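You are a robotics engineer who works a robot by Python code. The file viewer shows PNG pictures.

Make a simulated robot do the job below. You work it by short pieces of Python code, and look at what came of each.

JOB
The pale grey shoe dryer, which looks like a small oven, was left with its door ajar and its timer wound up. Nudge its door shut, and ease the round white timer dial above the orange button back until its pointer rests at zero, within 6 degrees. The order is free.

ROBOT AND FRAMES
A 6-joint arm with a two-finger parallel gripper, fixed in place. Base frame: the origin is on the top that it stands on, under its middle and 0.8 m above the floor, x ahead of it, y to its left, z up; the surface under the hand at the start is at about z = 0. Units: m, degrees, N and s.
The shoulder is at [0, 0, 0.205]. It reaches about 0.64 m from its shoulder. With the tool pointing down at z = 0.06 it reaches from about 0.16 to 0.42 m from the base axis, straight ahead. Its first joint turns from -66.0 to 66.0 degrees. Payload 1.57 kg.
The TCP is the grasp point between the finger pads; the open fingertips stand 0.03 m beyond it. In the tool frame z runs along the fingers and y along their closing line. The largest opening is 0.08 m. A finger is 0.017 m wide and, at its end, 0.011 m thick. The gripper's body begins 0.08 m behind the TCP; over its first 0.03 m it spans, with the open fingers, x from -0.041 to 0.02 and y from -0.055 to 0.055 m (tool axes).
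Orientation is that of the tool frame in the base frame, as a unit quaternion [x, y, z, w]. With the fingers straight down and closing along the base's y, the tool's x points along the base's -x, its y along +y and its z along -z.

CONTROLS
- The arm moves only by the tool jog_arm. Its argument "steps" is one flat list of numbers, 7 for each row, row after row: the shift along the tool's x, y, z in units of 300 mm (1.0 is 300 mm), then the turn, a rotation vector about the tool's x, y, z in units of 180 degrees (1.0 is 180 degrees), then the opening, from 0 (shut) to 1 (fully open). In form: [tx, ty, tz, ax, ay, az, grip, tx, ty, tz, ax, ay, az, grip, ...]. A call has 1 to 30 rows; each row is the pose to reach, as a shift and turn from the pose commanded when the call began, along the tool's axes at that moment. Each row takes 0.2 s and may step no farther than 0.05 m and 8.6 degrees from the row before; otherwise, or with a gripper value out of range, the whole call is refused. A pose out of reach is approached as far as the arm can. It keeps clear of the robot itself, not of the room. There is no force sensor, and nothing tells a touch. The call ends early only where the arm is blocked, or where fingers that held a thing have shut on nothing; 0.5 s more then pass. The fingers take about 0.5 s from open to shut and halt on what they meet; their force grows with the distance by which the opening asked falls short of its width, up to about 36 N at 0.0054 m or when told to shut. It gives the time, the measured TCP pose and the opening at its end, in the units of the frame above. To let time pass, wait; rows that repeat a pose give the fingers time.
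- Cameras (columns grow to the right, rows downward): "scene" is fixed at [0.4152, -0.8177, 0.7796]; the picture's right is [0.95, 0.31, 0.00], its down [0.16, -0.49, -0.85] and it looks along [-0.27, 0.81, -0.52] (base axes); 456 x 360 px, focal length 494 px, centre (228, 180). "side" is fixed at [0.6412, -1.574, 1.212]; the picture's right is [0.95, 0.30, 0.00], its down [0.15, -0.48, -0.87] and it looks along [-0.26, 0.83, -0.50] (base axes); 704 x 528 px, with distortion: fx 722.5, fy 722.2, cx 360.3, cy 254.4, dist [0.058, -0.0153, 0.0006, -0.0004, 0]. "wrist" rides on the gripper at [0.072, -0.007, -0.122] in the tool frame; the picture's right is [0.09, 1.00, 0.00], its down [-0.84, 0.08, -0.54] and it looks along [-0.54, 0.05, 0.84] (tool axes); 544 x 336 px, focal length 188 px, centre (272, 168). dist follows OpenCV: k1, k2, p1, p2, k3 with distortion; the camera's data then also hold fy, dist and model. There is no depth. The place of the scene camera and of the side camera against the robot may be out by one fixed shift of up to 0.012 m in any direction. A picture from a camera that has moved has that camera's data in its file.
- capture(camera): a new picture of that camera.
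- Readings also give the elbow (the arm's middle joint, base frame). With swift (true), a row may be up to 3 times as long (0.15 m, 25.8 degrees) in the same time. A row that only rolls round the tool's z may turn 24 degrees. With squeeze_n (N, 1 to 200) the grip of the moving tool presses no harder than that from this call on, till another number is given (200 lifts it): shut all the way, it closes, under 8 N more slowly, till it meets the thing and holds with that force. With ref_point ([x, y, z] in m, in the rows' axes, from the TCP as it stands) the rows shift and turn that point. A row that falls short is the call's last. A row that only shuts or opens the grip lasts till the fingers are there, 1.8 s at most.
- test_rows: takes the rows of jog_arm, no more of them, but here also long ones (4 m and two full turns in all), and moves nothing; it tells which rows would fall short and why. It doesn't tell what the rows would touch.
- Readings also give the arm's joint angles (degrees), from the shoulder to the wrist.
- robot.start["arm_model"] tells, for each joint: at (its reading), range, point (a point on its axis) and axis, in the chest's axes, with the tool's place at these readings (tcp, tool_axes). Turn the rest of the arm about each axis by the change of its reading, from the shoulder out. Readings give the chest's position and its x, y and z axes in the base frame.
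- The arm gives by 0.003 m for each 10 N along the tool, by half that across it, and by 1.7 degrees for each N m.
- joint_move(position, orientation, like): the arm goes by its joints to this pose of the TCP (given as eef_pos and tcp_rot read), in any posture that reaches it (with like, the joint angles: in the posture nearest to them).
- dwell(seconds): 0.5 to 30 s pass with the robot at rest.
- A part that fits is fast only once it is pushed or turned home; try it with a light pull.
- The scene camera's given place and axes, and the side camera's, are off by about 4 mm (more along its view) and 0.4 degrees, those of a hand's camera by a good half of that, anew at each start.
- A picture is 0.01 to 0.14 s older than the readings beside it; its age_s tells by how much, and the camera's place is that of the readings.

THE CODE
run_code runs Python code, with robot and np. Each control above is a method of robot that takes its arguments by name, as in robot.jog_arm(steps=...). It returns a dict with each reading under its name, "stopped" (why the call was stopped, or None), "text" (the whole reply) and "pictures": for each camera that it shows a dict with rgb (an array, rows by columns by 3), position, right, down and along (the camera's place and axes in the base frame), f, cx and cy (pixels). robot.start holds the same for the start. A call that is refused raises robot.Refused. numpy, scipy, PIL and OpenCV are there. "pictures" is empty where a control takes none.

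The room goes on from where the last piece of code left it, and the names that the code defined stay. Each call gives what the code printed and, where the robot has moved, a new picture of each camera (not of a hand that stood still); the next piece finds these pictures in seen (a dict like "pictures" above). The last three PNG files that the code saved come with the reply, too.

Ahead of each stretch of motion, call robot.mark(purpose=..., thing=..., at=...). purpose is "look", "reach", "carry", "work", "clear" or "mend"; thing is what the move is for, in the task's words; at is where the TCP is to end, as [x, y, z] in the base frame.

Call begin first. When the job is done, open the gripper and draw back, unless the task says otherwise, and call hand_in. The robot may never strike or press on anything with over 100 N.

Request:
begin()

```text
The code runs in /workdir/runs/start0.
clock: 0.0
eef_pos: [0.2224, -0.0519, 0.2704]
tcp_rot: [-0.001, 1.0, 0.0, 0.002]
width: 0.0799
joint angles: [2.8, 3.9, 0.0, 76.7, 0.0, 99.4, -2.9]
elbow: [0.0403, -0.0029, 0.4307]
chest position: [0.0004, 0.0002, 0.2058]
chest axes: [[1.0, 0.0004, 0.0], [-0.0004, 1.0, 0.0], [0.0, 0.0, 1.0]]
at 0 s; pictures: scene, wrist, side
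```

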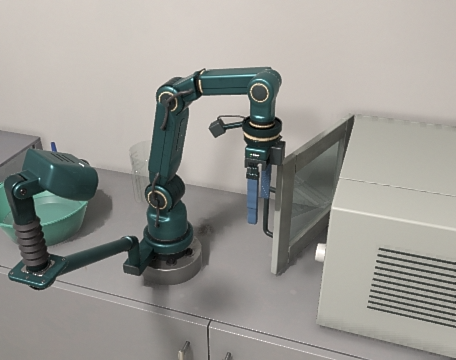

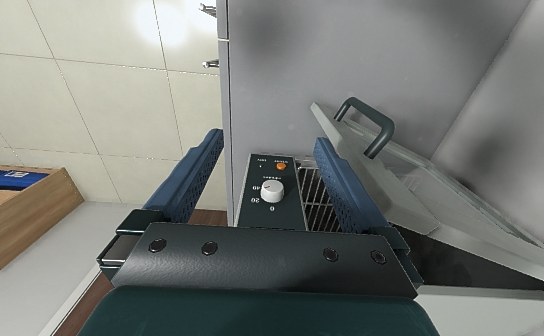

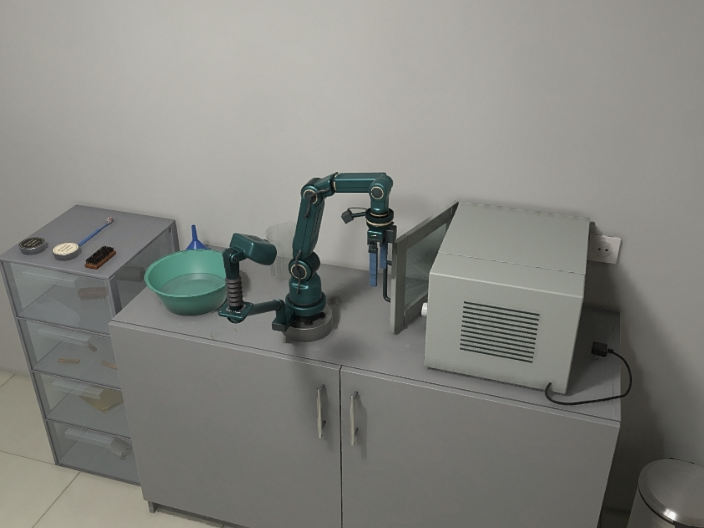

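```python
from PIL import Image
import cv2, json
S=robot.start
for k,v in S.items():
    if k not in('pictures',): print(k,v)
for k,p in S['pictures'].items():
    print(k,{a:(b if a!='rgb' else b.shape) for a,b in p.items()})
def crop(p,box,s,name):
    im=Image.fromarray(p['rgb']).crop(box); im=im.resize((im.width*s,im.height*s),Image.BICUBIC); im.save(name)
P=S['pictures']
crop(P['wrist'],(220,80,440,260),5,'w.png')
crop(P['scene'],(220,90,456,360),4,'s.png')
crop(P['side'],(340,170,630,420),4,'d.png')
```

```text
stopped None
text clock: 0.0
eef_pos: [0.2224, -0.0519, 0.2704]
tcp_rot: [-0.001, 1.0, 0.0, 0.002]
width: 0.0799
joint angles: [2.8, 3.9, 0.0, 76.7, 0.0, 99.4, -2.9]
elbow: [0.0403, -0.0029, 0.4307]
chest position: [0.0004, 0.0002, 0.2058]
chest axes: [[1.0, 0.0004, 0.0], [-0.0004, 1.0, 0.0], [0.0, 0.0, 1.0]]
clock 0.0
eef_pos [0.2224, -0.0519, 0.2704]
tcp_rot [-0.001, 1.0, 0.0, 0.002]
width 0.0799
joint angles [2.8, 3.9, 0.0, 76.7, 0.0, 99.4, -2.9]
elbow [0.0403, -0.0029, 0.4307]
chest position [0.0004, 0.0002, 0.2058]
chest axes [[1.0, 0.0004, 0.0], [-0.0004, 1.0, 0.0], [0.0, 0.0, 1.0]]
arm_model {'at': [2.85, 3.86, 0.0, 76.66, -0.04, 99.41, -2.89], 'range': [[-64.0, 64.0], [-84.0, 118.0], [0.0, 0.0], [2.0, 147.0], [-164.0, 164.0], [-115.0, 115.0], [-172.0, 172.0]], 'point': [[0.0, 0.0, -0.105], [0.0, 0.0, 0.0], [0.0046, -0.0002, 0.0679], [0.0386, -0.0019, 0.2247], [0.0957, -0.0048, 0.2581], [0.2231, -0.0516, 0.2797], [0.2231, -0.0516, 0.2207]], 'axis': [[0.0, 0.0, -1.0], [0.0497, 0.9988, 0.0], [0.0, 0.0, 0.0], [0.0497, 0.9988, 0.0], [0.9851, -0.049, 0.1647], [0.0498, 0.9988, -0.0007], [0.0011, -0.0008, -1.0]], 'slides': [False, False, False, False, False, False, False], 'tcp': [0.2233, -0.0517, 0.0657], 'tool_axes': [[-1.0, -0.0006, -0.0011], [-0.0006, 1.0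, -0.0008], [0.0011, -0.0008, -1.0]]}
scene {'position': array([ 0.4152, -0.8177,  0.7796]), 'right': array([0.9494, 0.314 , 0.    ]), 'down': array([ 0.1629, -0.4926, -0.8549]), 'along': array([-0.2684,  0.8116, -0.5189]), 'f': 494.5, 'cx': 228.0, 'cy': 180.0, 'age_s': 0.102, 'rgb': (360, 456, 3)}
wrist {'position': array([ 0.15  , -0.0578,  0.3915]), 'right': array([-0.0929,  0.9957, -0.0021]), 'down': array([0.8359, 0.0791, 0.5432]), 'along': array([ 0.541 ,  0.0487, -0.8396]), 'f': 187.7, 'cx': 272.0, 'cy': 168.0, 'age_s': 0.028, 'rgb': (336, 544, 3)}
side {'position': array([ 0.6412, -1.574 ,  1.212 ]), 'right': array([0.954 , 0.2997, 0.    ]), 'down': array([ 0.15  , -0.4775, -0.8657]), 'along': array([-0.2594,  0.8259, -0.5005]), 'f': 722.5, 'cx': 360.3, 'cy': 254.4, 'fy': 722.2, 'dist': array([ 0.058 , -0.0153,  0.0006, -0.0004,  0.    ]), 'model': 'radial', 'age_s': 0.07, 'rgb': (528, 704, 3)}
at 0 s; pictures: w.png, s.png, d.png
```

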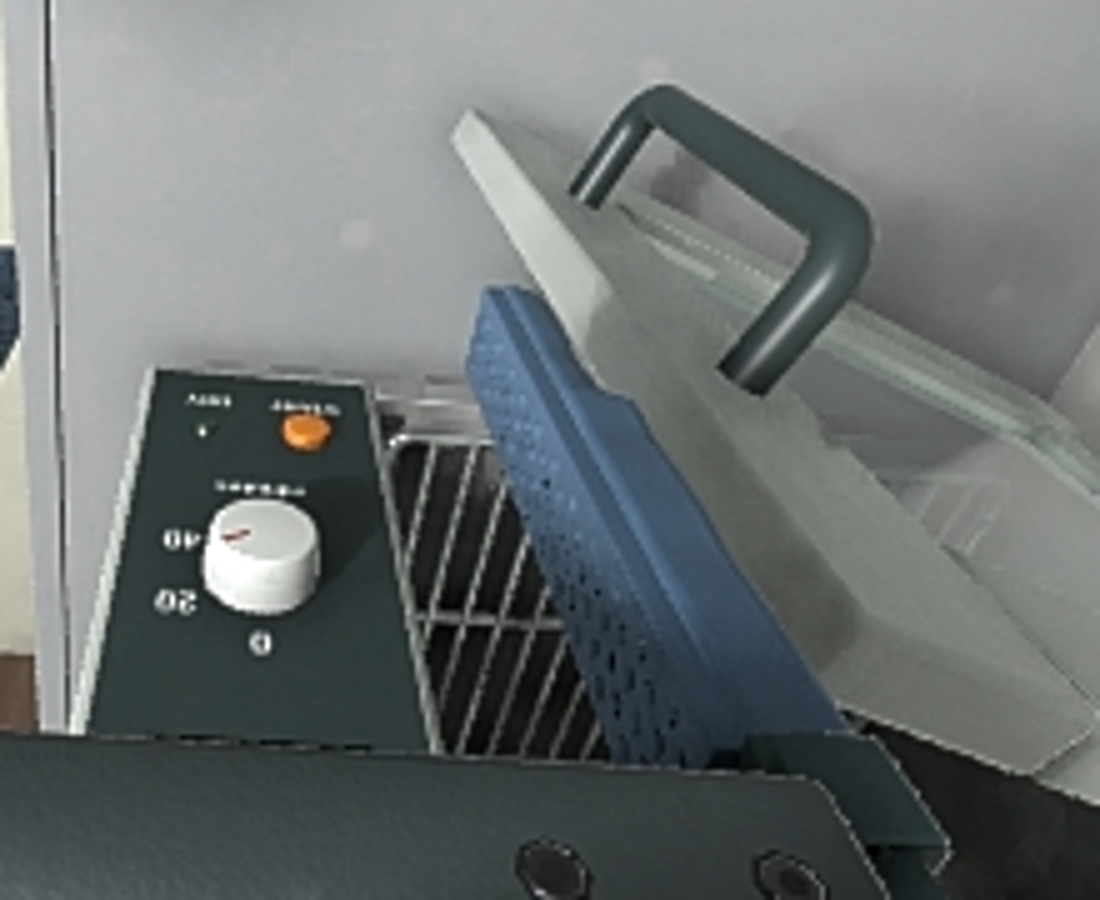

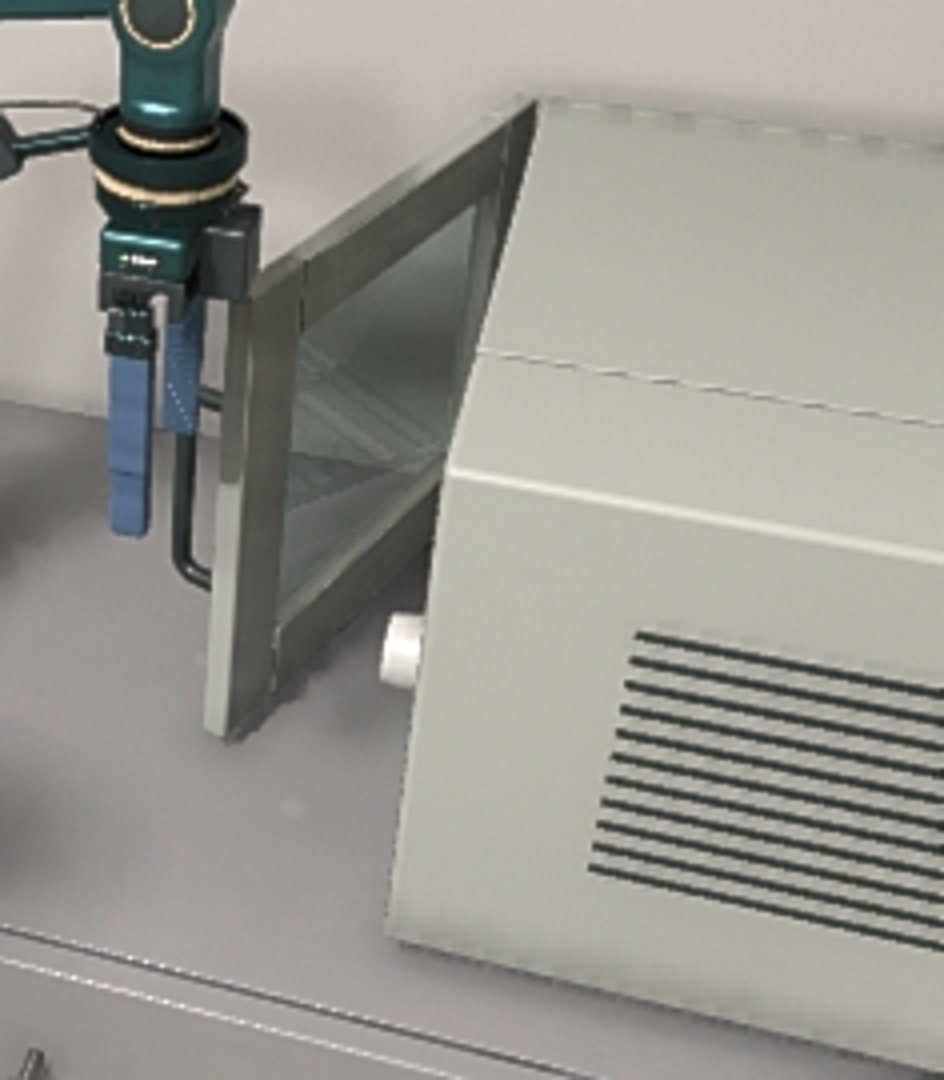

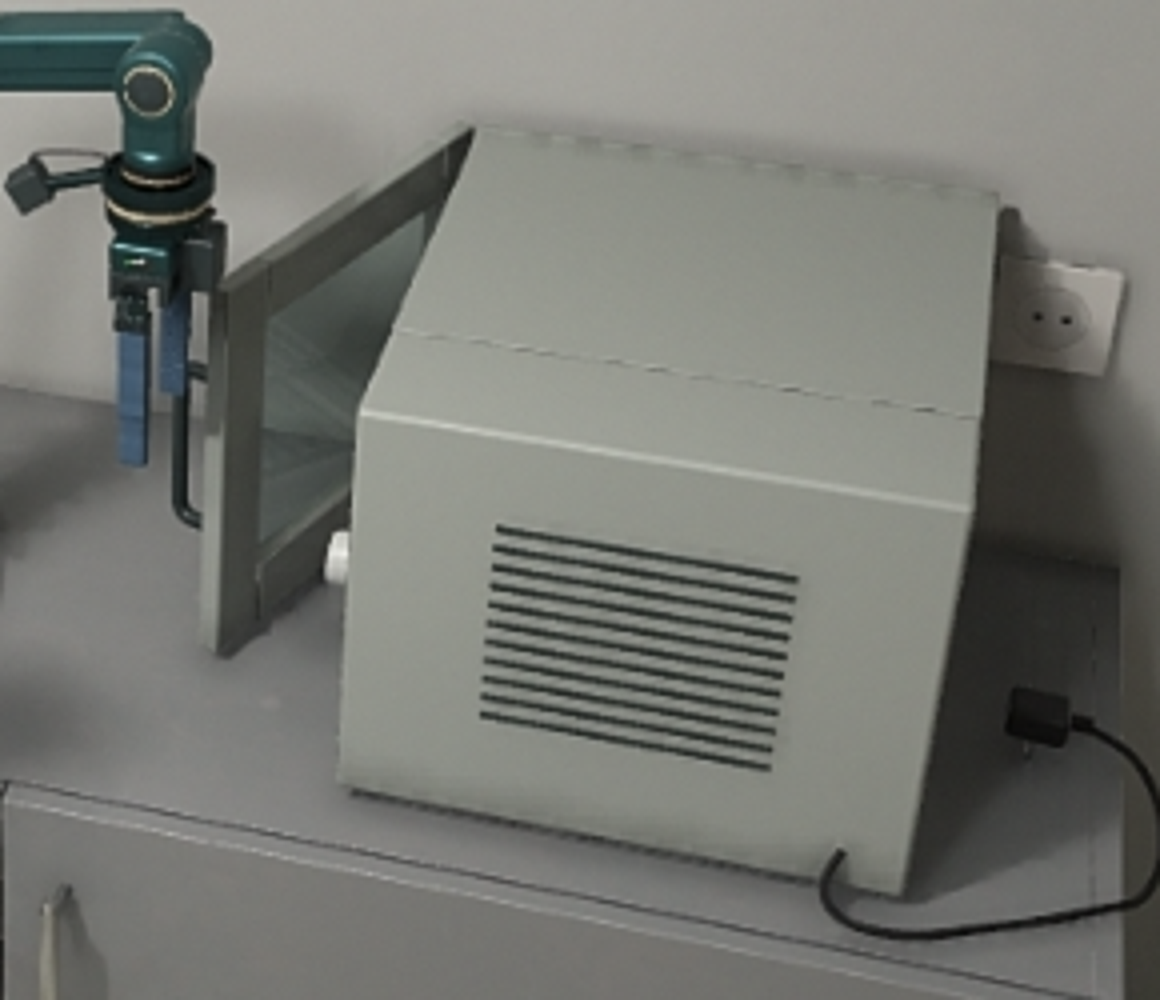

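```python
def ray(p,u,v):
    if 'dist' in p:
        K=np.array([[p['f'],0,p['cx']],[0,p['fy'],p['cy']],[0,0,1]])
        x,y=cv2.undistortPoints(np.array([[[u,v]]],float),K,np.array(p['dist']))[0,0]
    else: x,y=(u-p['cx'])/p['f'],(v-p['cy'])/p['f']
    d=x*np.array(p['right'])+y*np.array(p['down'])+np.array(p['along'])
    return np.array(p['position']),d/np.linalg.norm(d)
def proj(p,X):
    d=np.array(X,float)-p['position']; x=d@p['right']/(d@p['along']); y=d@p['down']/(d@p['along'])
    if 'dist' in p:
        k1,k2,p1,p2,k3=p['dist']; r2=x*x+y*y; c=1+k1*r2+k2*r2*r2
        x,y=x*c+2*p1*x*y+p2*(r2+2*x*x),y*c+p1*(r2+2*y*y)+2*p2*x*y
        return np.array([p['cx']+p['f']*x,p['cy']+p['fy']*y])
    return np.array([p['cx']+p['f']*x,p['cy']+p['f']*y])
def tri(obs):
    A=np.zeros((3,3));b=np.zeros(3)
    for p,u,v in obs:
        o,d=ray(p,u,v);M=np.eye(3)-np.outer(d,d);A+=M;b+=M@o
    X=np.linalg.solve(A,b)
    return X.round(4),[ (proj(p,X)-[u,v]).round(1) for p,u,v in obs]
def hit(p,u,v,n,c):
    o,d=ray(p,u,v);n=np.array(n,float);return o+d*(c-n@o)/(n@d)
W=lambda x,y:(P['wrist'],220+x/5,80+y/5)
C=lambda x,y:(P['scene'],220+x/4,90+y/4)
D=lambda x,y:(P['side'],340+x/4,170+y/4)
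print('dial face',tri([W(263,530),C(388,650),D(331,558)]))
print('door bottom outer',tri([W(472,110),C(204,730),D(200,648)]))
print('door bottom inner',tri([W(451,140),C(226,738),D(219,654)]))
print('door top outer',tri([W(1098,722),C(230,292),D(211,287)]))
print('door top inner',tri([W(1030,775),C(251,298),D(228,291)]))
print('front bottom corner',tri([W(148,368),C(387,932),D(338,783)]))
print('front top corner',tri([C(449,468),D(360,408)]))
print('seam top',tri([C(477,350),D(393,329)]))
print('hinge top',tri([C(540,100),D(475,127)]))
print('hinge top outer',tri([C(522,95),D(461,123)]))
print('handle low',tri([W(655,100),C(182,570),D(181,515)]))
print('handle low root',tri([W(585,198),C(212,582),D(203,522)]))
for z in (0.25,0.26,0.27,0.28):
  print(z,[hit(*o,[0,0,1],z).round(3) for o in (C(449,468),C(477,350),C(540,100),D(360,408),D(393,329),D(475,127),D(972,512),D(998,195))])
```

```text
dial face (array([ 0.3376, -0.0415,  0.1505]), [array([-1. , -1.2]), array([-2.9, -0.2]), array([ 3. , -0.5])])
door bottom outer (array([0.2326, 0.0331, 0.004 ]), [array([-0.5, -1.3]), array([-2.4,  0.3]), array([ 2.9, -0.6])])
door bottom inner (array([0.2464, 0.0278, 0.0055]), [array([-0.2, -0.4]), array([-2.6,  0.6]), array([ 2.4, -0.6])])
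door top outer (array([0.2311, 0.0452, 0.297 ]), [array([-28.2, -20.4]), array([-1.9, -4. ]), array([ 3.3, -3.5])])
door top inner (array([0.2427, 0.0437, 0.2964]), [array([-25.2, -19.9]), array([-1.8, -4. ]), array([ 3.2, -3.4])])
front bottom corner (array([ 0.3593, -0.0919,  0.0103]), [array([-0.5, -0.7]), array([-2.6,  0.4]), array([ 2.6, -0.7])])
front top corner (array([ 0.3691, -0.1679,  0.3449]), [array([-0.7,  1.4]), array([ 0.5, -0.9])])
seam top (array([ 0.3688, -0.0813,  0.3494]), [array([-0.2,  1. ]), array([ 0.2, -0.7])])
hinge top (array([0.3654, 0.2012, 0.3486]), [array([-0.3, -0.8]), array([0.3, 0.7])])
hinge top outer (array([0.3555, 0.202 , 0.3499]), [array([-0.3, -0.8]), array([0.3, 0.7])])
handle low (array([0.2065, 0.0694, 0.0875]), [array([-0.6, -1.3]), array([-2.5,  0.1]), array([ 2.7, -0.4])])
handle low root (array([0.2306, 0.0477, 0.1018]), [array([-1.9, -4.1]), array([-1.8, -0.4]), array([ 3.6, -0.9])])
0.25 [array([ 0.36 , -0.021,  0.25 ]), array([0.358, 0.093, 0.25 ]), array([0.355, 0.429, 0.25 ]), array([ 0.339, -0.019,  0.25 ]), array([0.338, 0.087, 0.25 ]), array([0.332, 0.408, 0.25 ]), array([ 0.715, -0.026,  0.25 ]), array([0.713, 0.409, 0.25 ])]
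0.26 [array([ 0.361, -0.036,  0.26 ]), array([0.359, 0.076, 0.26 ]), array([0.356, 0.405, 0.26 ]), array([ 0.342, -0.035,  0.26 ]), array([0.341, 0.07 , 0.26 ]), array([0.335, 0.388, 0.26 ]), array([ 0.714, -0.042,  0.26 ]), array([0.712, 0.388, 0.26 ])]
0.27 [array([ 0.362, -0.051,  0.27 ]), array([0.36 , 0.058, 0.27 ]), array([0.358, 0.382, 0.27 ]), array([ 0.345, -0.051,  0.27 ]), array([0.344, 0.052, 0.27 ]), array([0.339, 0.367, 0.27 ]), array([ 0.713, -0.058,  0.27 ]), array([0.712, 0.368, 0.27 ])]
0.28 [array([ 0.363, -0.066,  0.28 ]), array([0.361, 0.041, 0.28 ]), array([0.359, 0.358, 0.28 ]), array([ 0.349, -0.067,  0.28 ]), array([0.347, 0.035, 0.28 ]), array([0.342, 0.347, 0.28 ]), array([ 0.712, -0.074,  0.28 ]), array([0.711, 0.347, 0.28 ])]
at 0 s; pictures: none, as the robot has not moved
```

```python
from PIL import ImageDraw
def avgcap(cam,n=6):
    ps=[robot.capture(camera=cam)['pictures'][cam] for i in range(n)]
    p=dict(ps[-1]); p['rgb']=np.mean([q['rgb'].astype(float) for q in ps],0).round().astype(np.uint8); return p
P0={c:avgcap(c,4) for c in('scene','side','wrist')}
def overlay(p,box,s,name,pts=(),lines=(),off=0.0):
    im=Image.fromarray(p['rgb']).crop(box); im=im.resize((im.width*s,im.height*s),Image.BICUBIC); d=ImageDraw.Draw(im)
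    f=lambda X:tuple((proj(p,X)+off-box[:2])*s)
    for X in pts:
        u,v=f(X); d.ellipse([u-2,v-2,u+2,v+2],fill='red')
    for L in lines: d.line([f(X) for X in L],fill='red')
    if name: im.save(name)
    return im
t=np.array(S['eef_pos'])
L=[]
for sg in(-1,1):
    L.append([t+[a,sg*b,-0.03] for a,b in[(-.0085,.04),(.0085,.04),(.0085,.051),(-.0085,.051),(-.0085,.04)]])
a=overlay(P0['scene'],(235,180,285,240),10,None,lines=L);b=overlay(P0['side'],(355,245,405,305),10,None,lines=L)
c=overlay(P0['wrist'],(195,110,345,170),7,None,lines=L)
im=Image.new('RGB',(1050,1020));im.paste(a,(0,0));im.paste(b,(500,0));im.paste(c,(0,600));im.save('a.png')
def rect(p,o,eu,ev,n,res):
    g=(np.arange(n)-n/2+.5)*res
    U,V=np.meshgrid(g,g); X=np.array(o)+U[...,None]*np.array(eu)+V[...,None]*np.array(ev)
    d=X-p['position']; z=d@p['along']
    mu=(p['cx']+p['f']*(d@p['right'])/z-.5).astype(np.float32); mv=(p['cy']+p['f']*(d@p['down'])/z-.5).astype(np.float32)
    return cv2.remap(p['rgb'],mu,mv,cv2.INTER_CUBIC)
Image.fromarray(rect(P0['wrist'],[0.36,-0.04,0.13],[0,-1,0],[0,0,-1],900,0.0003)).save('r.png')
crop(P0['wrist'],(0,0,544,336),2,'w.png')
```

```text
at 0 s; pictures: a.png, r.png, w.png
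```

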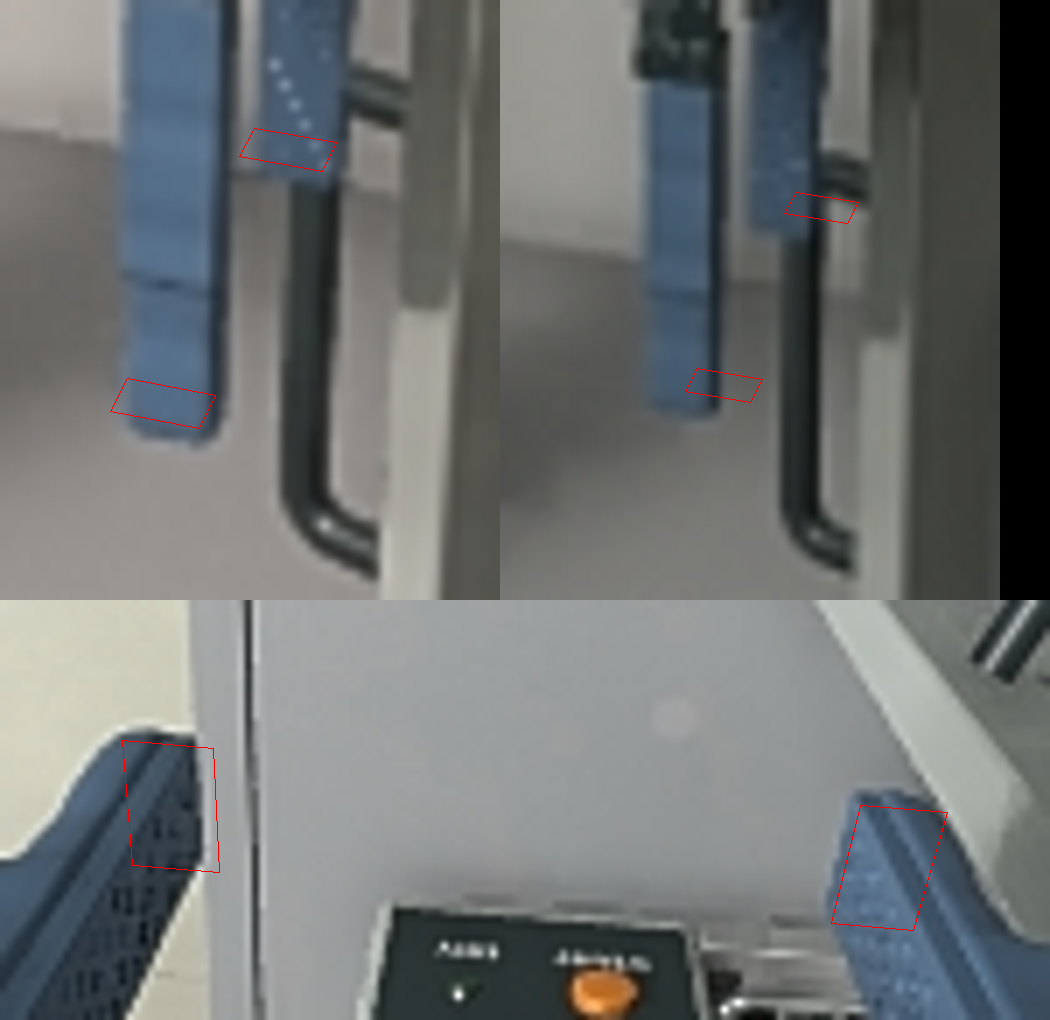

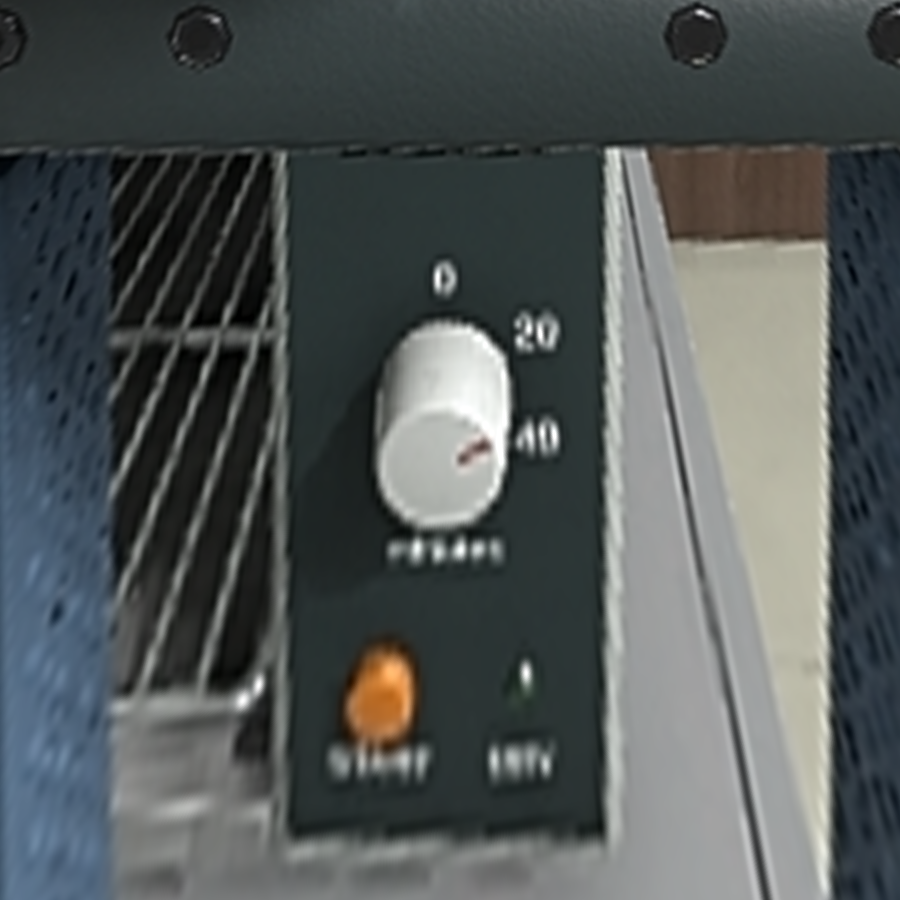

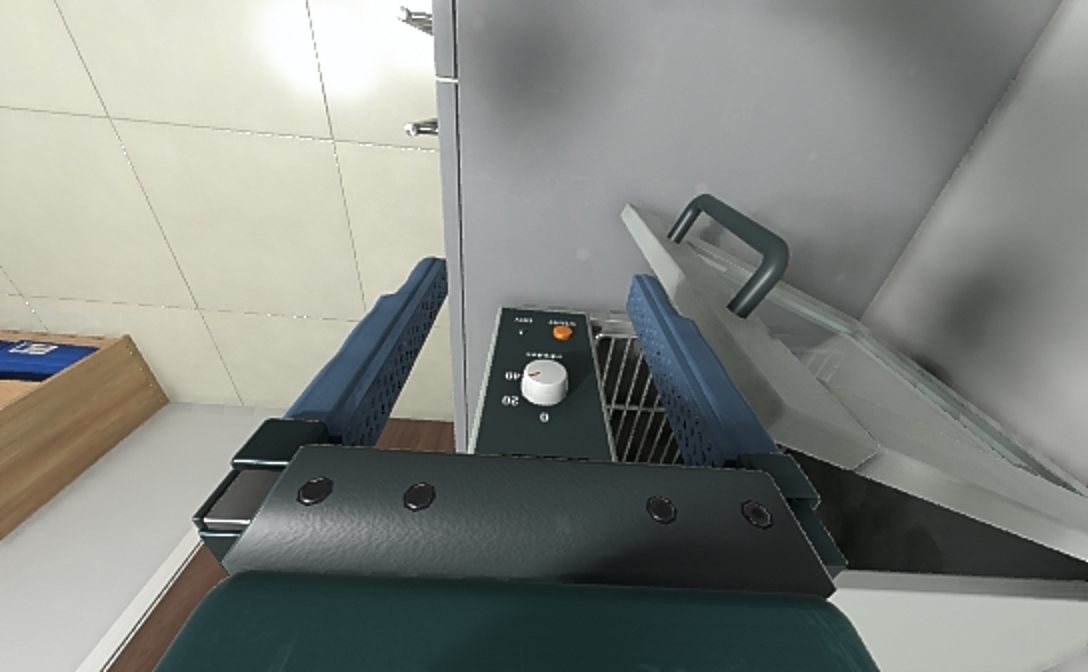

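```python
from scipy.spatial.transform import Rotation as Rot, Slerp
from scipy.optimize import least_squares
C=lambda x,y:(P['scene'],220+x/4-1.0,90+y/4-1.5)
D=lambda x,y:(P['side'],340+x/4+4,170+y/4-1.5)
W=lambda x,y:(P['wrist'],220+x/5+.8,80+y/5+.7)
print('dial face',tri([W(263,530),C(386,648),D(330,557)]))
print('door bottom outer',tri([W(472,110),C(204,730),D(200,648)]))
print('door bottom inner',tri([W(451,140),C(226,738),D(219,654)]))
print('stile top inner',tri([W(1030,775),C(305,260),D(272,260)]))
print('front bottom corner',tri([W(148,368),C(387,932),D(338,783)]))
print('handle low',tri([W(655,100),C(182,570),D(181,515)]))
for z in (0.29,0.295,0.30):
  print(z,[hit(*o,[0,0,1],z).round(3) for o in (C(449,468),C(477,350),C(540,100),C(522,95),C(230,292),C(251,298))])
  print(z,[hit(*o,[0,0,1],z).round(3) for o in (D(360,408),D(393,329),D(475,127),D(461,123),D(211,287),D(228,291))])
  print(z,[hit(*o,[0,0,1],z).round(3) for o in (W(1030,775),W(1098,722),(P['wrist'],420,286),(P['wrist'],544,290))])
am=S['arm_model']; CH=np.array([0,0,0.205])
AX=np.array(am['axis']);PT=np.array(am['point']);AT=np.array(am['at']);RG=np.array(am['range'])
def fk(q,full=False):
    R=np.eye(3);t=np.zeros(3);pts=[]
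    for i in range(7):
        pts.append(R@PT[i]+t+CH)
        if i==2: continue
        r=Rot.from_rotvec(AX[i]/np.linalg.norm(AX[i])*np.radians(q[i]-AT[i])).as_matrix()
        t=t+R@(PT[i]-r@PT[i]);R=R@r
    o=(R@np.array(am['tcp'])+t+CH, R@np.array(am['tool_axes']).T)
    return o+(np.array(pts),) if full else o
IDX=[0,1,3,4,5,6]
def ik(p,R,q0):
    def f(x):
        q=np.zeros(7);q[IDX]=x;a,b=fk(q)
        return np.r_[(a-p)*1000,Rot.from_matrix(b@R.T).as_rotvec()*200]
    r=least_squares(f,np.clip(np.array(q0,float)[IDX],RG[IDX,0]+.01,RG[IDX,1]-.01),bounds=(RG[IDX,0],RG[IDX,1]))
    q=np.zeros(7);q[IDX]=r.x;return q,np.linalg.norm(r.fun)
Rd=np.diag([-1.,1,-1])
def ori(tilt,roll=0,yaw=0):
    # tilt: degrees below the horizontal; roll: about base x
    return Rot.from_euler('z',yaw,degrees=True).as_matrix()@Rot.from_euler('x',roll,degrees=True).as_matrix()@Rot.from_euler('y',-(90-tilt),degrees=True).as_matrix()@Rd
for tilt in(20,25,30,35,40):
    for roll in(-90,-62,-31,0,31,62,90,120,150):
        R=ori(tilt,roll);p=np.array([0.352,-0.04,0.15])-R[:,2]*0.027
        best=min((ik(p,R,q0) for q0 in([0,20,135,0,-30,0],[20,30,135,60,-30,0],[-20,30,135,-60,-30,0],[20,30,135,-90,60,0])),key=lambda a:round(a[1],0))
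        print(tilt,roll,best[0].round(0),round(best[1],1))
```

```text
dial face (array([ 0.3394, -0.0384,  0.1528]), [array([-0., -0.]), array([-0.2,  0.1]), array([ 0.2, -0. ])])
door bottom outer (array([0.2353, 0.0358, 0.0067]), [array([ 0. , -0.1]), array([0.1, 0.4]), array([ 0.1, -0.3])])
door bottom inner (array([0.2491, 0.0306, 0.0081]), [array([0.3, 0.8]), array([-0.1,  0.6]), array([-0.4, -0.2])])
stile top inner (array([0.265 , 0.0782, 0.2974]), [array([3.8, 3.1]), array([0.2, 0.5]), array([-0.4,  0.7])])
front bottom corner (array([ 0.362 , -0.0885,  0.0119]), [array([0.1, 0. ]), array([0.1, 0.5]), array([-0.1, -0.3])])
handle low (array([0.2092, 0.0717, 0.0904]), [array([0.2, 0.4]), array([-0. ,  0.2]), array([-0.1, -0.1])])
0.29 [array([ 0.361, -0.077,  0.29 ]), array([0.36 , 0.029, 0.29 ]), array([0.357, 0.343, 0.29 ]), array([0.345, 0.348, 0.29 ]), array([0.233, 0.048, 0.29 ]), array([0.244, 0.045, 0.29 ])]
0.29 [array([ 0.36 , -0.074,  0.29 ]), array([0.359, 0.028, 0.29 ]), array([0.354, 0.339, 0.29 ]), array([0.343, 0.343, 0.29 ]), array([0.233, 0.047, 0.29 ]), array([0.245, 0.046, 0.29 ])]
0.29 [array([0.27 , 0.083, 0.29 ]), array([0.257, 0.087, 0.29 ]), array([0.352, 0.122, 0.29 ]), array([0.347, 0.262, 0.29 ])]
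0.295 [array([ 0.362, -0.085,  0.295]), array([0.36 , 0.021, 0.295]), array([0.357, 0.331, 0.295]), array([0.346, 0.336, 0.295]), array([0.235, 0.039, 0.295]), array([0.246, 0.036, 0.295])]
0.295 [array([ 0.361, -0.082,  0.295]), array([0.36 , 0.02 , 0.295]), array([0.356, 0.329, 0.295]), array([0.345, 0.333, 0.295]), array([0.235, 0.039, 0.295]), array([0.247, 0.037, 0.295])]
0.295 [array([0.265, 0.077, 0.295]), array([0.252, 0.08 , 0.295]), array([0.342, 0.113, 0.295]), array([0.337, 0.246, 0.295])]
0.3 [array([ 0.363, -0.092,  0.3  ]), array([0.361, 0.012, 0.3  ]), array([0.358, 0.32 , 0.3  ]), array([0.347, 0.324, 0.3  ]), array([0.237, 0.03 , 0.3  ]), array([0.248, 0.028, 0.3  ])]
0.3 [array([ 0.363, -0.09 ,  0.3  ]), array([0.362, 0.011, 0.3  ]), array([0.358, 0.319, 0.3  ]), array([0.347, 0.322, 0.3  ]), array([0.237, 0.03 , 0.3  ]), array([0.249, 0.028, 0.3  ])]
0.3 [array([0.259, 0.07 , 0.3  ]), array([0.246, 0.073, 0.3  ]), array([0.332, 0.104, 0.3  ]), array([0.327, 0.231, 0.3  ])]
Traceback (most recent call last):
  File "code4", line 42, in <module>
    best=min((ik(p,R,q0) for q0 in([0,20,135,0,-30,0],[20,30,135,60,-30,0],[-20,30,135,-60,-30,0],[20,30,135,-90,60,0])),key=lambda a:round(a[1],0))
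  File "code4", line 42, in <genexpr>
    best=min((ik(p,R,q0) for q0 in([0,20,135,0,-30,0],[20,30,135,60,-30,0],[-20,30,135,-60,-30,0],[20,30,135,-90,60,0])),key=lambda a:round(a[1],0))
              ~~^^^^^^^^
  File "code4", line 33, in ik
    r=least_squares(f,np.clip(np.array(q0,float)[IDX],RG[IDX,0]+.01,RG[IDX,1]-.01),bounds=(RG[IDX,0],RG[IDX,1]))
                              ~~~~~~~~~~~~~~~~~~^^^^^
IndexError: index 6 is out of bounds for axis 0 with size 6
at 0 s; pictures: none, as the robot has not moved
```

```python
seeds=([0,20,0,135,0,-30,0],[20,30,0,135,60,-30,0],[-20,30,0,135,-60,-30,0],[20,30,0,135,-90,60,90],[-20,30,0,135,90,60,-90])
for tilt in(0,10,20,25,30,35,40):
    for roll in(-90,-62,-31,0,31,62,90):
        R=ori(tilt,roll);p=np.array([0.352,-0.04,0.152])-R[:,2]*0.027
        sol=[ik(p,R,q0) for q0 in seeds]
        ok={tuple(int(a) for a in q.round(0)) for q,e in sol if e<.5}
        print(tilt,roll,ok if ok else round(min(e for q,e in sol),1))
```

```text
0 -90 37.9
0 -62 37.9
0 -31 37.9
0 0 37.9
0 31 13.1
0 62 13.1
0 90 13.1
10 -90 19.2
10 -62 28.6
10 -31 39.3
10 0 22.8
10 31 7.7
10 62 {(44, 40, 0, 146, 127, 89, -122)}
10 90 {(45, 48, 0, 143, 125, 96, -99)}
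20 -90 {(-30, 49, 0, 146, 51, -99, -79)}
20 -62 8.5
20 -31 18.1
20 0 8.3
20 31 {(41, 20, 0, 142, 122, 63, -132)}
20 62 {(47, 33, 0, 136, 113, 76, -106)}
20 90 {(49, 46, 0, 131, 111, 89, -87)}
25 -90 {(-33, 47, 0, 141, 58, -94, -84)}
25 -62 {(-30, 29, 0, 145, 54, -75, -69)}
25 -31 4.8
25 0 {(29, 7, 0, 146, 139, 43, -161)}
25 31 {(40, 16, 0, 137, 113, 55, -119)}
25 62 {(48, 31, 0, 130, 105, 73, -97)}
25 90 {(50, 46, 0, 125, 105, 88, -81)}
30 -90 {(-35, 46, 0, 135, 65, -90, -89)}
30 -62 {(-32, 26, 0, 140, 63, -69, -79)}
30 -31 {(-19, 8, 0, 142, 51, -42, -60)}
30 0 {(26, 3, 0, 140, 130, 29, -148)}
30 31 {(38, 13, 0, 131, 103, 49, -106)}
30 62 {(47, 30, 0, 124, 98, 71, -88)}
30 90 {(50, 47, 0, 118, 100, 87, -75), (46, 44, 0, 142, -76, -92, 84)}
35 -90 {(-36, 46, 0, 129, 72, -88, -95)}
35 -62 {(-32, 25, 0, 133, 71, -66, -88)}
35 -31 {(-17, 5, 0, 135, 67, -35, -78)}
35 0 {(20, 1, 0, 132, 110, 17, -122), (0, -1, 0, 144, 0, -19, 0)}
35 31 {(36, 12, 0, 125, 91, 46, -91)}
35 62 {(47, 30, 0, 117, 91, 71, -80), (44, 28, 0, 142, -79, -72, 77)}
35 90 {(50, 48, 0, 112, 95, 88, -70), (48, 46, 0, 136, -83, -90, 88)}
40 -90 {(-37, 46, 0, 122, 77, -87, -101), (-31, 44, 0, 146, -109, 93, 99)}
40 -62 {(-32, 24, 0, 127, 80, -64, -98)}
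40 -31 {(-15, 5, 0, 128, 85, -31, -99)}
40 0 {(6, 0, 0, 127, 57, 6, -61), (0, -1, 0, 138, 1, -7, -1)}
40 31 {(33, 9, 0, 143, -78, -45, 72), (34, 12, 0, 119, 80, 45, -78)}
40 62 {(46, 29, 0, 136, -88, -71, 85), (46, 31, 0, 111, 85, 72, -72)}
40 90 {(49, 47, 0, 130, -89, -90, 93), (49, 50, 0, 105, 91, 90, -64)}
at 0 s; pictures: none, as the robot has not moved
```

```python
from scipy.interpolate import CubicSpline, PchipInterpolator
print('handle top',tri([W(745,380),C(226,402),D(212,373)]))
cmd=[np.array([0.2228,-0.0518,0.2705]),Rd.copy()]
def rows(poses,c=None):
    p0,R0=c or cmd; out=[]
    for p,R,g in poses:
        out+=list(R0.T@(p-p0)/0.3)+list(Rot.from_matrix(R0.T@R).as_rotvec()/np.pi)+[float(np.clip(g,0,1))]
    return [float(a) for a in out]
def check(poses,q0,c=None):
    pp,RR=c or cmd;q=np.array(q0,float)
    for p,R,g in poses:
        q,e=ik(p,R,q)
        print((p+R[:,2]*.03).round(3),round(float(g),2),'step',round(np.linalg.norm(p-pp),3),round(np.degrees(Rot.from_matrix(RR.T@R).magnitude()),1),q.round(0),round(e,1));pp,RR=p,R
    return q
def go(poses,**k):
    global last
    last=robot.jog_arm(steps=rows(poses),**k); cmd[0],cmd[1]=poses[-1][0].copy(),poses[-1][1].copy()
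    print(last['text']); print('cmd',cmd[0].round(4),'rot err',np.degrees((Rot.from_quat(last['tcp_rot'])*Rot.from_matrix(cmd[1]).inv()).as_rotvec()).round(2))
    return last
ease=lambda s:s*s*(3-2*s)
def bez(pts,s):
    pts=[np.array(a,float) for a in pts]
    while len(pts)>1: pts=[(1-s)*a+s*b for a,b in zip(pts,pts[1:])]
    return pts[0]
def slerp(R0,R1,s): return R0@Rot.from_rotvec(s*Rot.from_matrix(R0.T@R1).as_rotvec()).as_matrix()
tip=lambda c:c[0]+c[1][:,2]*.03
R1=ori(62,0,-10)
A=[];n=8
for i in range(1,n+1):
    s=ease(i/n);R=slerp(cmd[1],R1,s)
    A.append((bez([tip(cmd),[0.20,-0.01,0.26],[0.195,0.068,0.262],[0.218,0.068,0.262]],s)-R[:,2]*.03,R,max(0,1-i/4)))
q=check(A,S['joint angles'])
print(robot.test_rows(steps=rows(A))['text'])
```

```text
handle top (array([0.2344, 0.0498, 0.2233]), [array([-0.4, -0.7]), array([ 0.4, -0.1]), array([-0. , -0.1])])
[ 0.22  -0.046  0.243] 0.75 step 0.007 1.3 [ 1.  2.  0. 79. -0. 99. -1.] 0.0
[ 0.213 -0.03   0.248] 0.5 step 0.019 3.4 [-4. -4.  0. 84. -1. 96.  5.] 0.0
[ 0.207 -0.005  0.254] 0.25 step 0.028 4.8 [-14. -11.   0.  90.  -3.  93.  16.] 0.0
[0.203 0.024 0.259] 0.0 step 0.03 5.5 [-28. -16.   0.  95.  -8.  90.  32.] 0.0
[0.204 0.048 0.261] 0.0 step 0.025 5.5 [-42. -19.   0. 100. -15.  87.  48.] 0.0
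[0.209 0.063 0.262] 0.0 step 0.015 4.8 [-51. -20.   0. 104. -20.  85.  59.] 0.0
[0.215 0.068 0.262] 0.0 step 0.007 3.4 [-55. -21.   0. 106. -24.  83.  65.] 0.0
[0.218 0.068 0.262] 0.0 step 0.002 1.3 [-55. -21.   0. 107. -26.  82.  66.] 0.0
every row is in reach
at 0 s; pictures: scene, wrist, side
```

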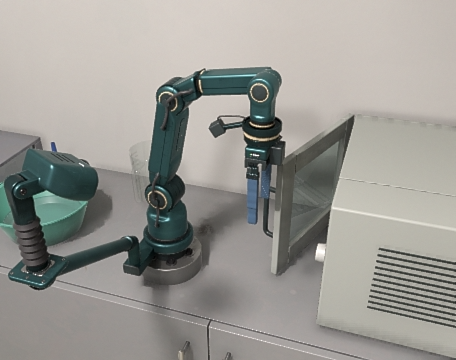

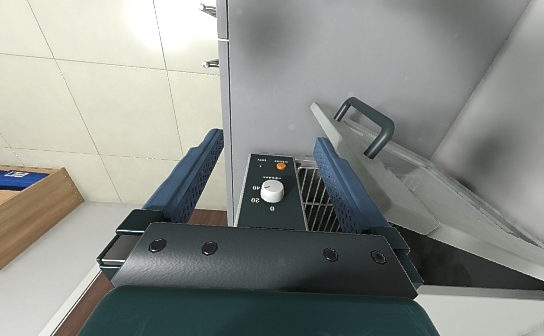

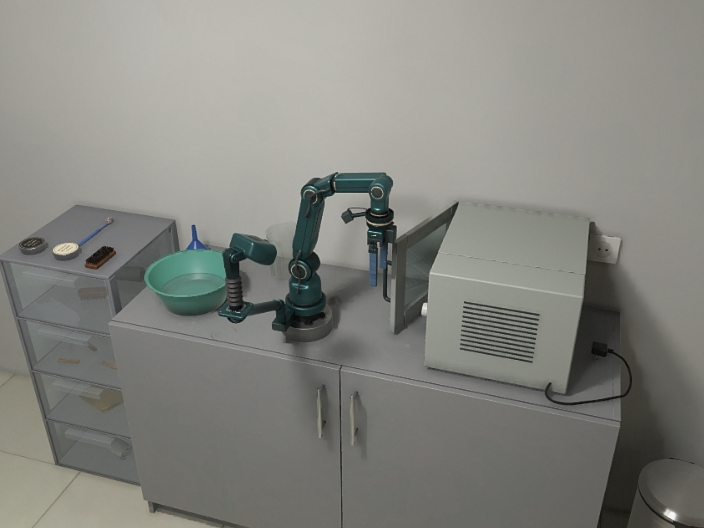

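```python
R1=ori(76,0,0)
A=[];n=7
for i in range(1,n+1):
    s=ease(i/n);R=slerp(cmd[1],R1,s)
    A.append((bez([tip(cmd),[0.20,-0.01,0.26],[0.195,0.066,0.264],[0.22,0.066,0.264]],s)-R[:,2]*.03,R,max(0,1-i/4)))
q=check(A,S['joint angles'])
robot.mark(purpose='reach',thing='shoe dryer door',at=A[-1][0].round(4).tolist())
go(A);
```

```text
[ 0.219 -0.045  0.244] 0.75 step 0.009 0.8 [ 1.  2.  0. 78.  0. 99. -1.] 0.0
[ 0.211 -0.024  0.25 ] 0.5 step 0.024 2.0 [-5. -3.  0. 81. -0. 99.  5.] 0.0
[0.205 0.007 0.257] 0.25 step 0.032 2.7 [-15.  -7.   0.  84.  -1.  98.  15.] 0.0
[0.204 0.037 0.261] 0.0 step 0.031 3.0 [-26. -10.   0.  86.  -4.  96.  26.] 0.0
[0.209 0.058 0.263] 0.0 step 0.021 2.7 [-33. -10.   0.  87.  -6.  93.  32.] 0.0
[0.216 0.065 0.264] 0.0 step 0.01 2.0 [-36. -10.   0.  87.  -8.  91.  35.] 0.0
[0.22  0.066 0.264] 0.0 step 0.004 0.8 [-36.  -9.   0.  88.  -8.  90.  35.] 0.0
clock: 1.9
eef_pos: [0.2128, 0.0656, 0.2936]
tcp_rot: [0.002, 0.993, 0.002, 0.121]
width: 0.0
joint angles: [-35.3, -9.4, 0.0, 87.6, -7.9, 90.3, 34.6]
elbow: [-0.0095, -0.0083, 0.4353]
joints allow a turn about the tool's z of: [130.0, -200.0]
chest position: [0.0004, 0.0002, 0.2058]
chest axes: [[1.0, 0.0, 0.0], [0.0, 1.0, 0.0], [0.0, 0.0, 1.0]]
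cmd [0.2127 0.066  0.2931] rot err [ 0.26  0.11 -0.2 ]
at 2 s; pictures: scene, wrist, side
```

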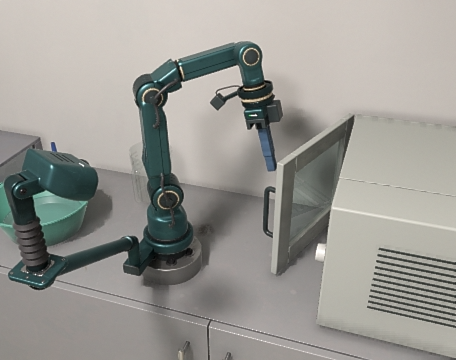

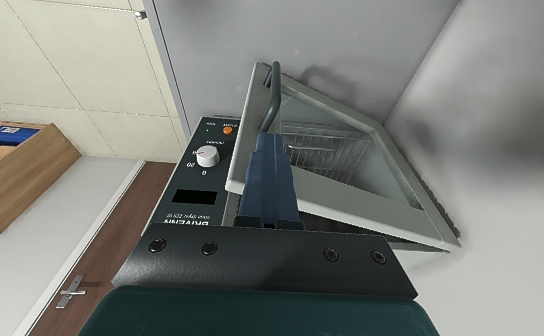

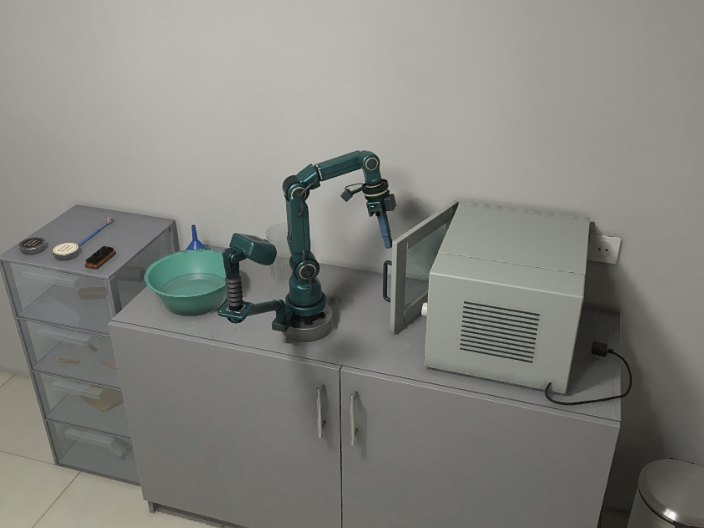

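```python
P1={c:avgcap(c,3) for c in('scene','side','wrist')}
crop(P1['wrist'],(150,50,320,235),6,'w.png')
crop(P1['wrist'],(350,100,480,270),6,'w2.png')
def fing(r,w):
    R=Rot.from_quat(r['tcp_rot']).as_matrix();t=np.array(r['eef_pos'])
    return [[t+R@[a,sg*(b+w/2),0.03] for a,b in[(-.0085,0),(.0085,0),(.0085,.011),(-.0085,.011),(-.0085,0)]] for sg in(-1,1)]
overlay(P1['scene'],(245,100,365,220),8,'s.png',lines=fing(last,0),off=np.array([1,1.5]));
```

```text
at 2 s; pictures: w.png, w2.png, s.png
```

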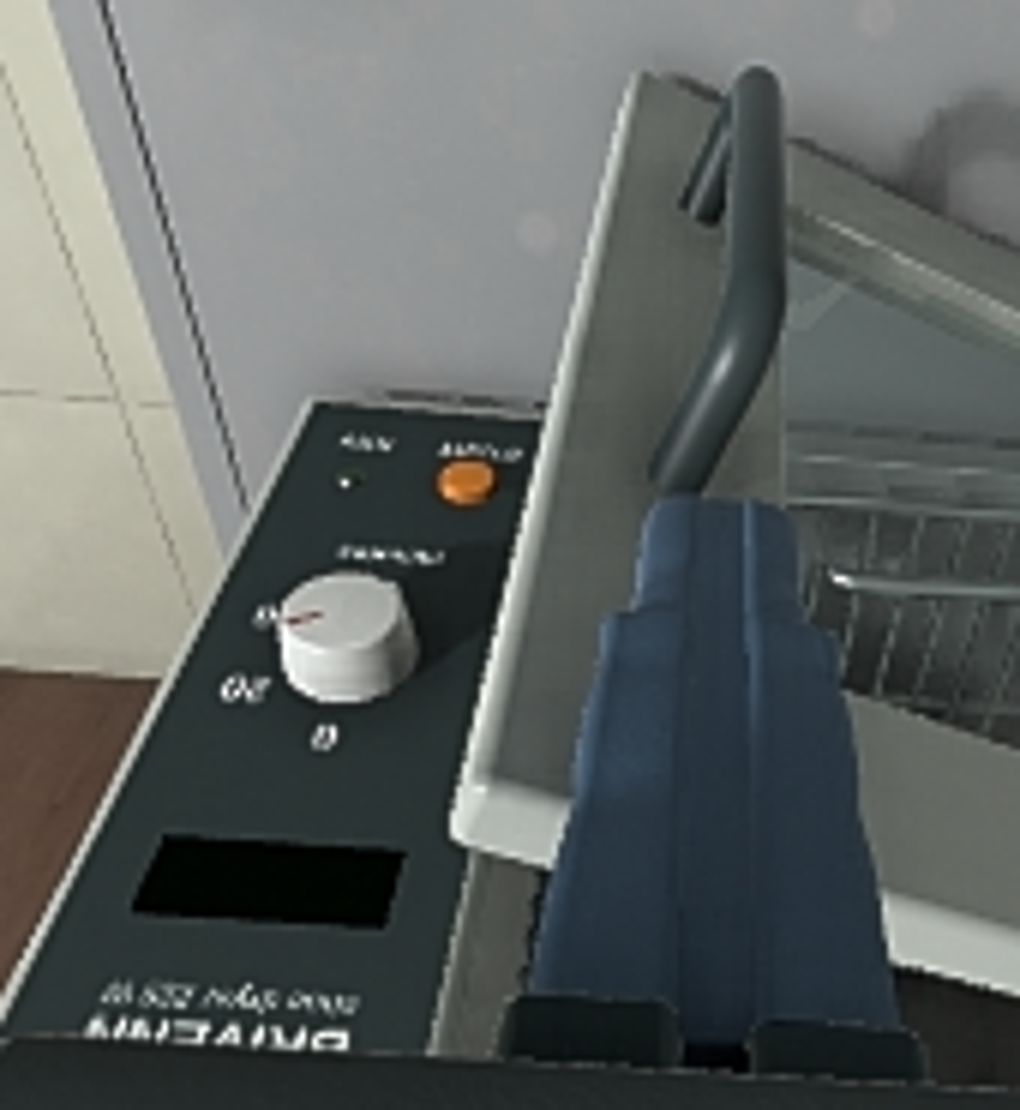

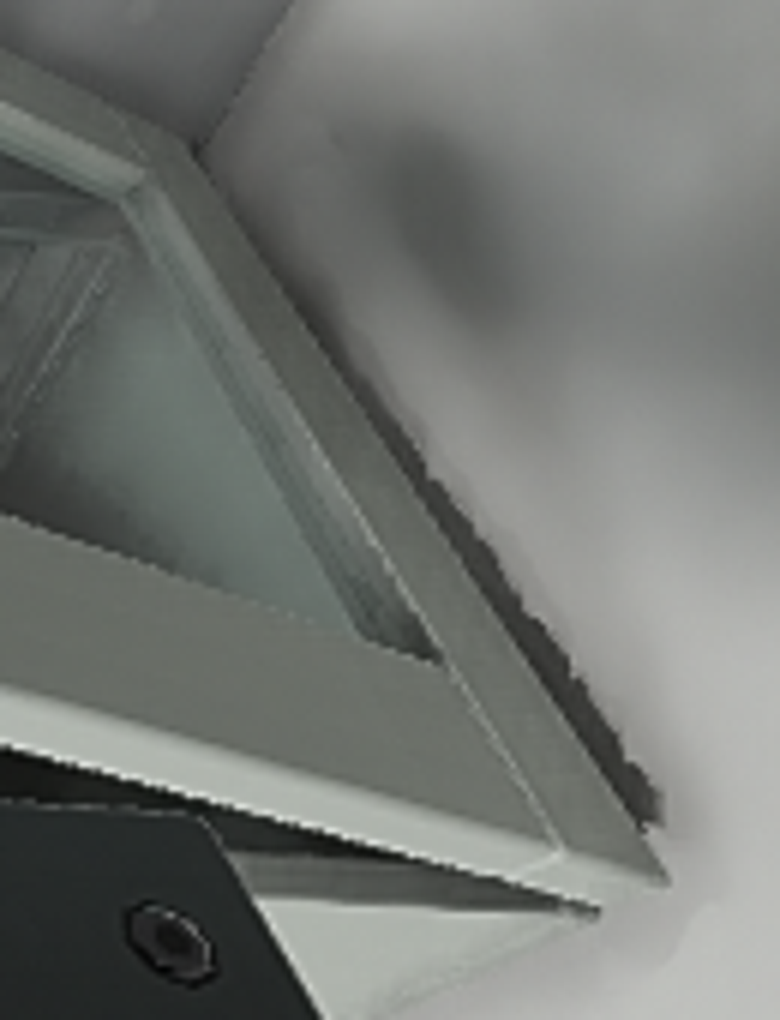

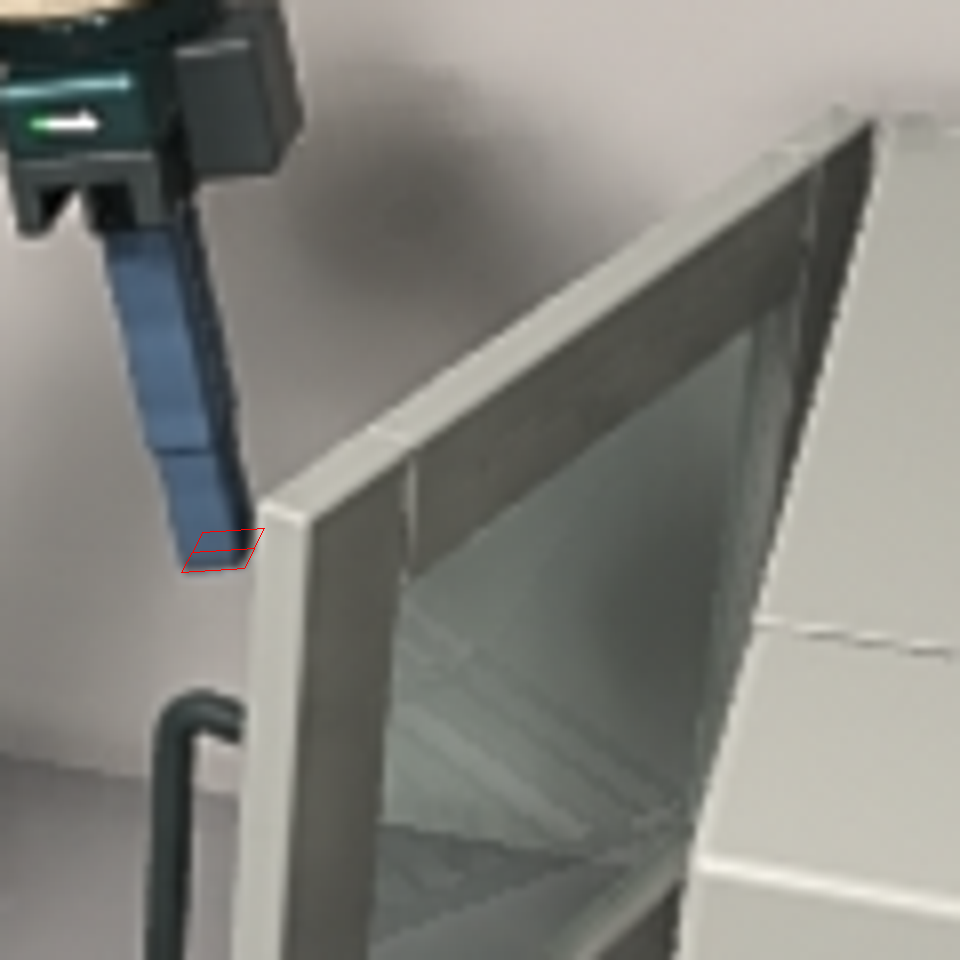

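```python
W0=lambda x,y:(P['wrist'],220+x/5,80+y/5)
W1=lambda x,y:(P1['wrist'],150+x/6,50+y/6)
W1b=lambda x,y:(P1['wrist'],350+x/6,100+y/6)
C1=lambda x,y:(P1['scene'],245+x/8-.9,100+y/8-1.5)
for n,a,b in[('0',(260,642),(324,737)),('20',(176,601),(245,689)),('btn',(306,429),(466,479)),('corner',(157,370),(315,403)),('dial',(263,530),(343,612)),('ptr',(235,537),(303,618)),('door low',(472,110),(640,72)),('spot',(356,236),(537,231))]:
    print(n,tri([W0(*a),W1(*b)]))
print('top outer',tri([W1(470,785),C1(259,503)]))
print('top inner',tri([W1(450,840),C1(305,517)]))
print('hinge seam in',tri([W1b(512,878),C1(817,163)]))
print('hinge',tri([W1b(600,912),C1(877,120)]))
for a in[(470,785),(450,840),(565,803),(550,866),(885,893),(892,963)]: print(hit(*W1(*a),[0,0,1],.297).round(4))
for a in[(255,897),(560,912)]: print(hit(*W1b(*a),[0,0,1],.298).round(4))
```

```text
0 (array([ 0.3562, -0.039 ,  0.1847]), [array([-0., -0.]), array([0., 0.])])
20 (array([ 0.3567, -0.0659,  0.1685]), [array([-0. , -0.1]), array([0. , 0.1])])
btn (array([ 0.3527, -0.0207,  0.0649]), [array([-0. , -0.2]), array([0.1, 0.2])])
corner (array([ 0.3564, -0.086 ,  0.0195]), [array([-0. , -0.1]), array([0. , 0.1])])
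dial (array([ 0.3396, -0.0396,  0.1509]), [array([-0., -0.]), array([0., 0.])])
ptr (array([ 0.3377, -0.0488,  0.1573]), [array([-0. , -0.3]), array([0.1, 0.3])])
door low (array([0.2333, 0.033 , 0.0105]), [array([-0. , -0.1]), array([0.1, 0.2])])
spot (array([ 0.2936, -0.003 , -0.0041]), [array([-0.1, -0.4]), array([0.1, 0.4])])
top outer (array([0.2346, 0.0322, 0.2973]), [array([1. , 2.2]), array([-0.7,  0.7])])
top inner (array([0.2473, 0.0283, 0.2976]), [array([1. , 2.1]), array([-0.7,  0.8])])
hinge seam in (array([0.343 , 0.2932, 0.2946]), [array([0.4, 0.3]), array([-0. ,  0.3])])
hinge (array([0.3569, 0.3247, 0.2963]), [array([1. , 0.9]), array([-0.1,  0.6])])
[0.2323 0.0315 0.297 ]
[0.2451 0.0276 0.297 ]
[0.2348 0.0442 0.297 ]
[0.2499 0.0417 0.297 ]
[0.2511 0.0916 0.297 ]
[0.2708 0.0965 0.297 ]
[0.3515 0.2375 0.298 ]
[0.3507 0.3076 0.298 ]
at 2 s; pictures: none, as the robot has not moved
```

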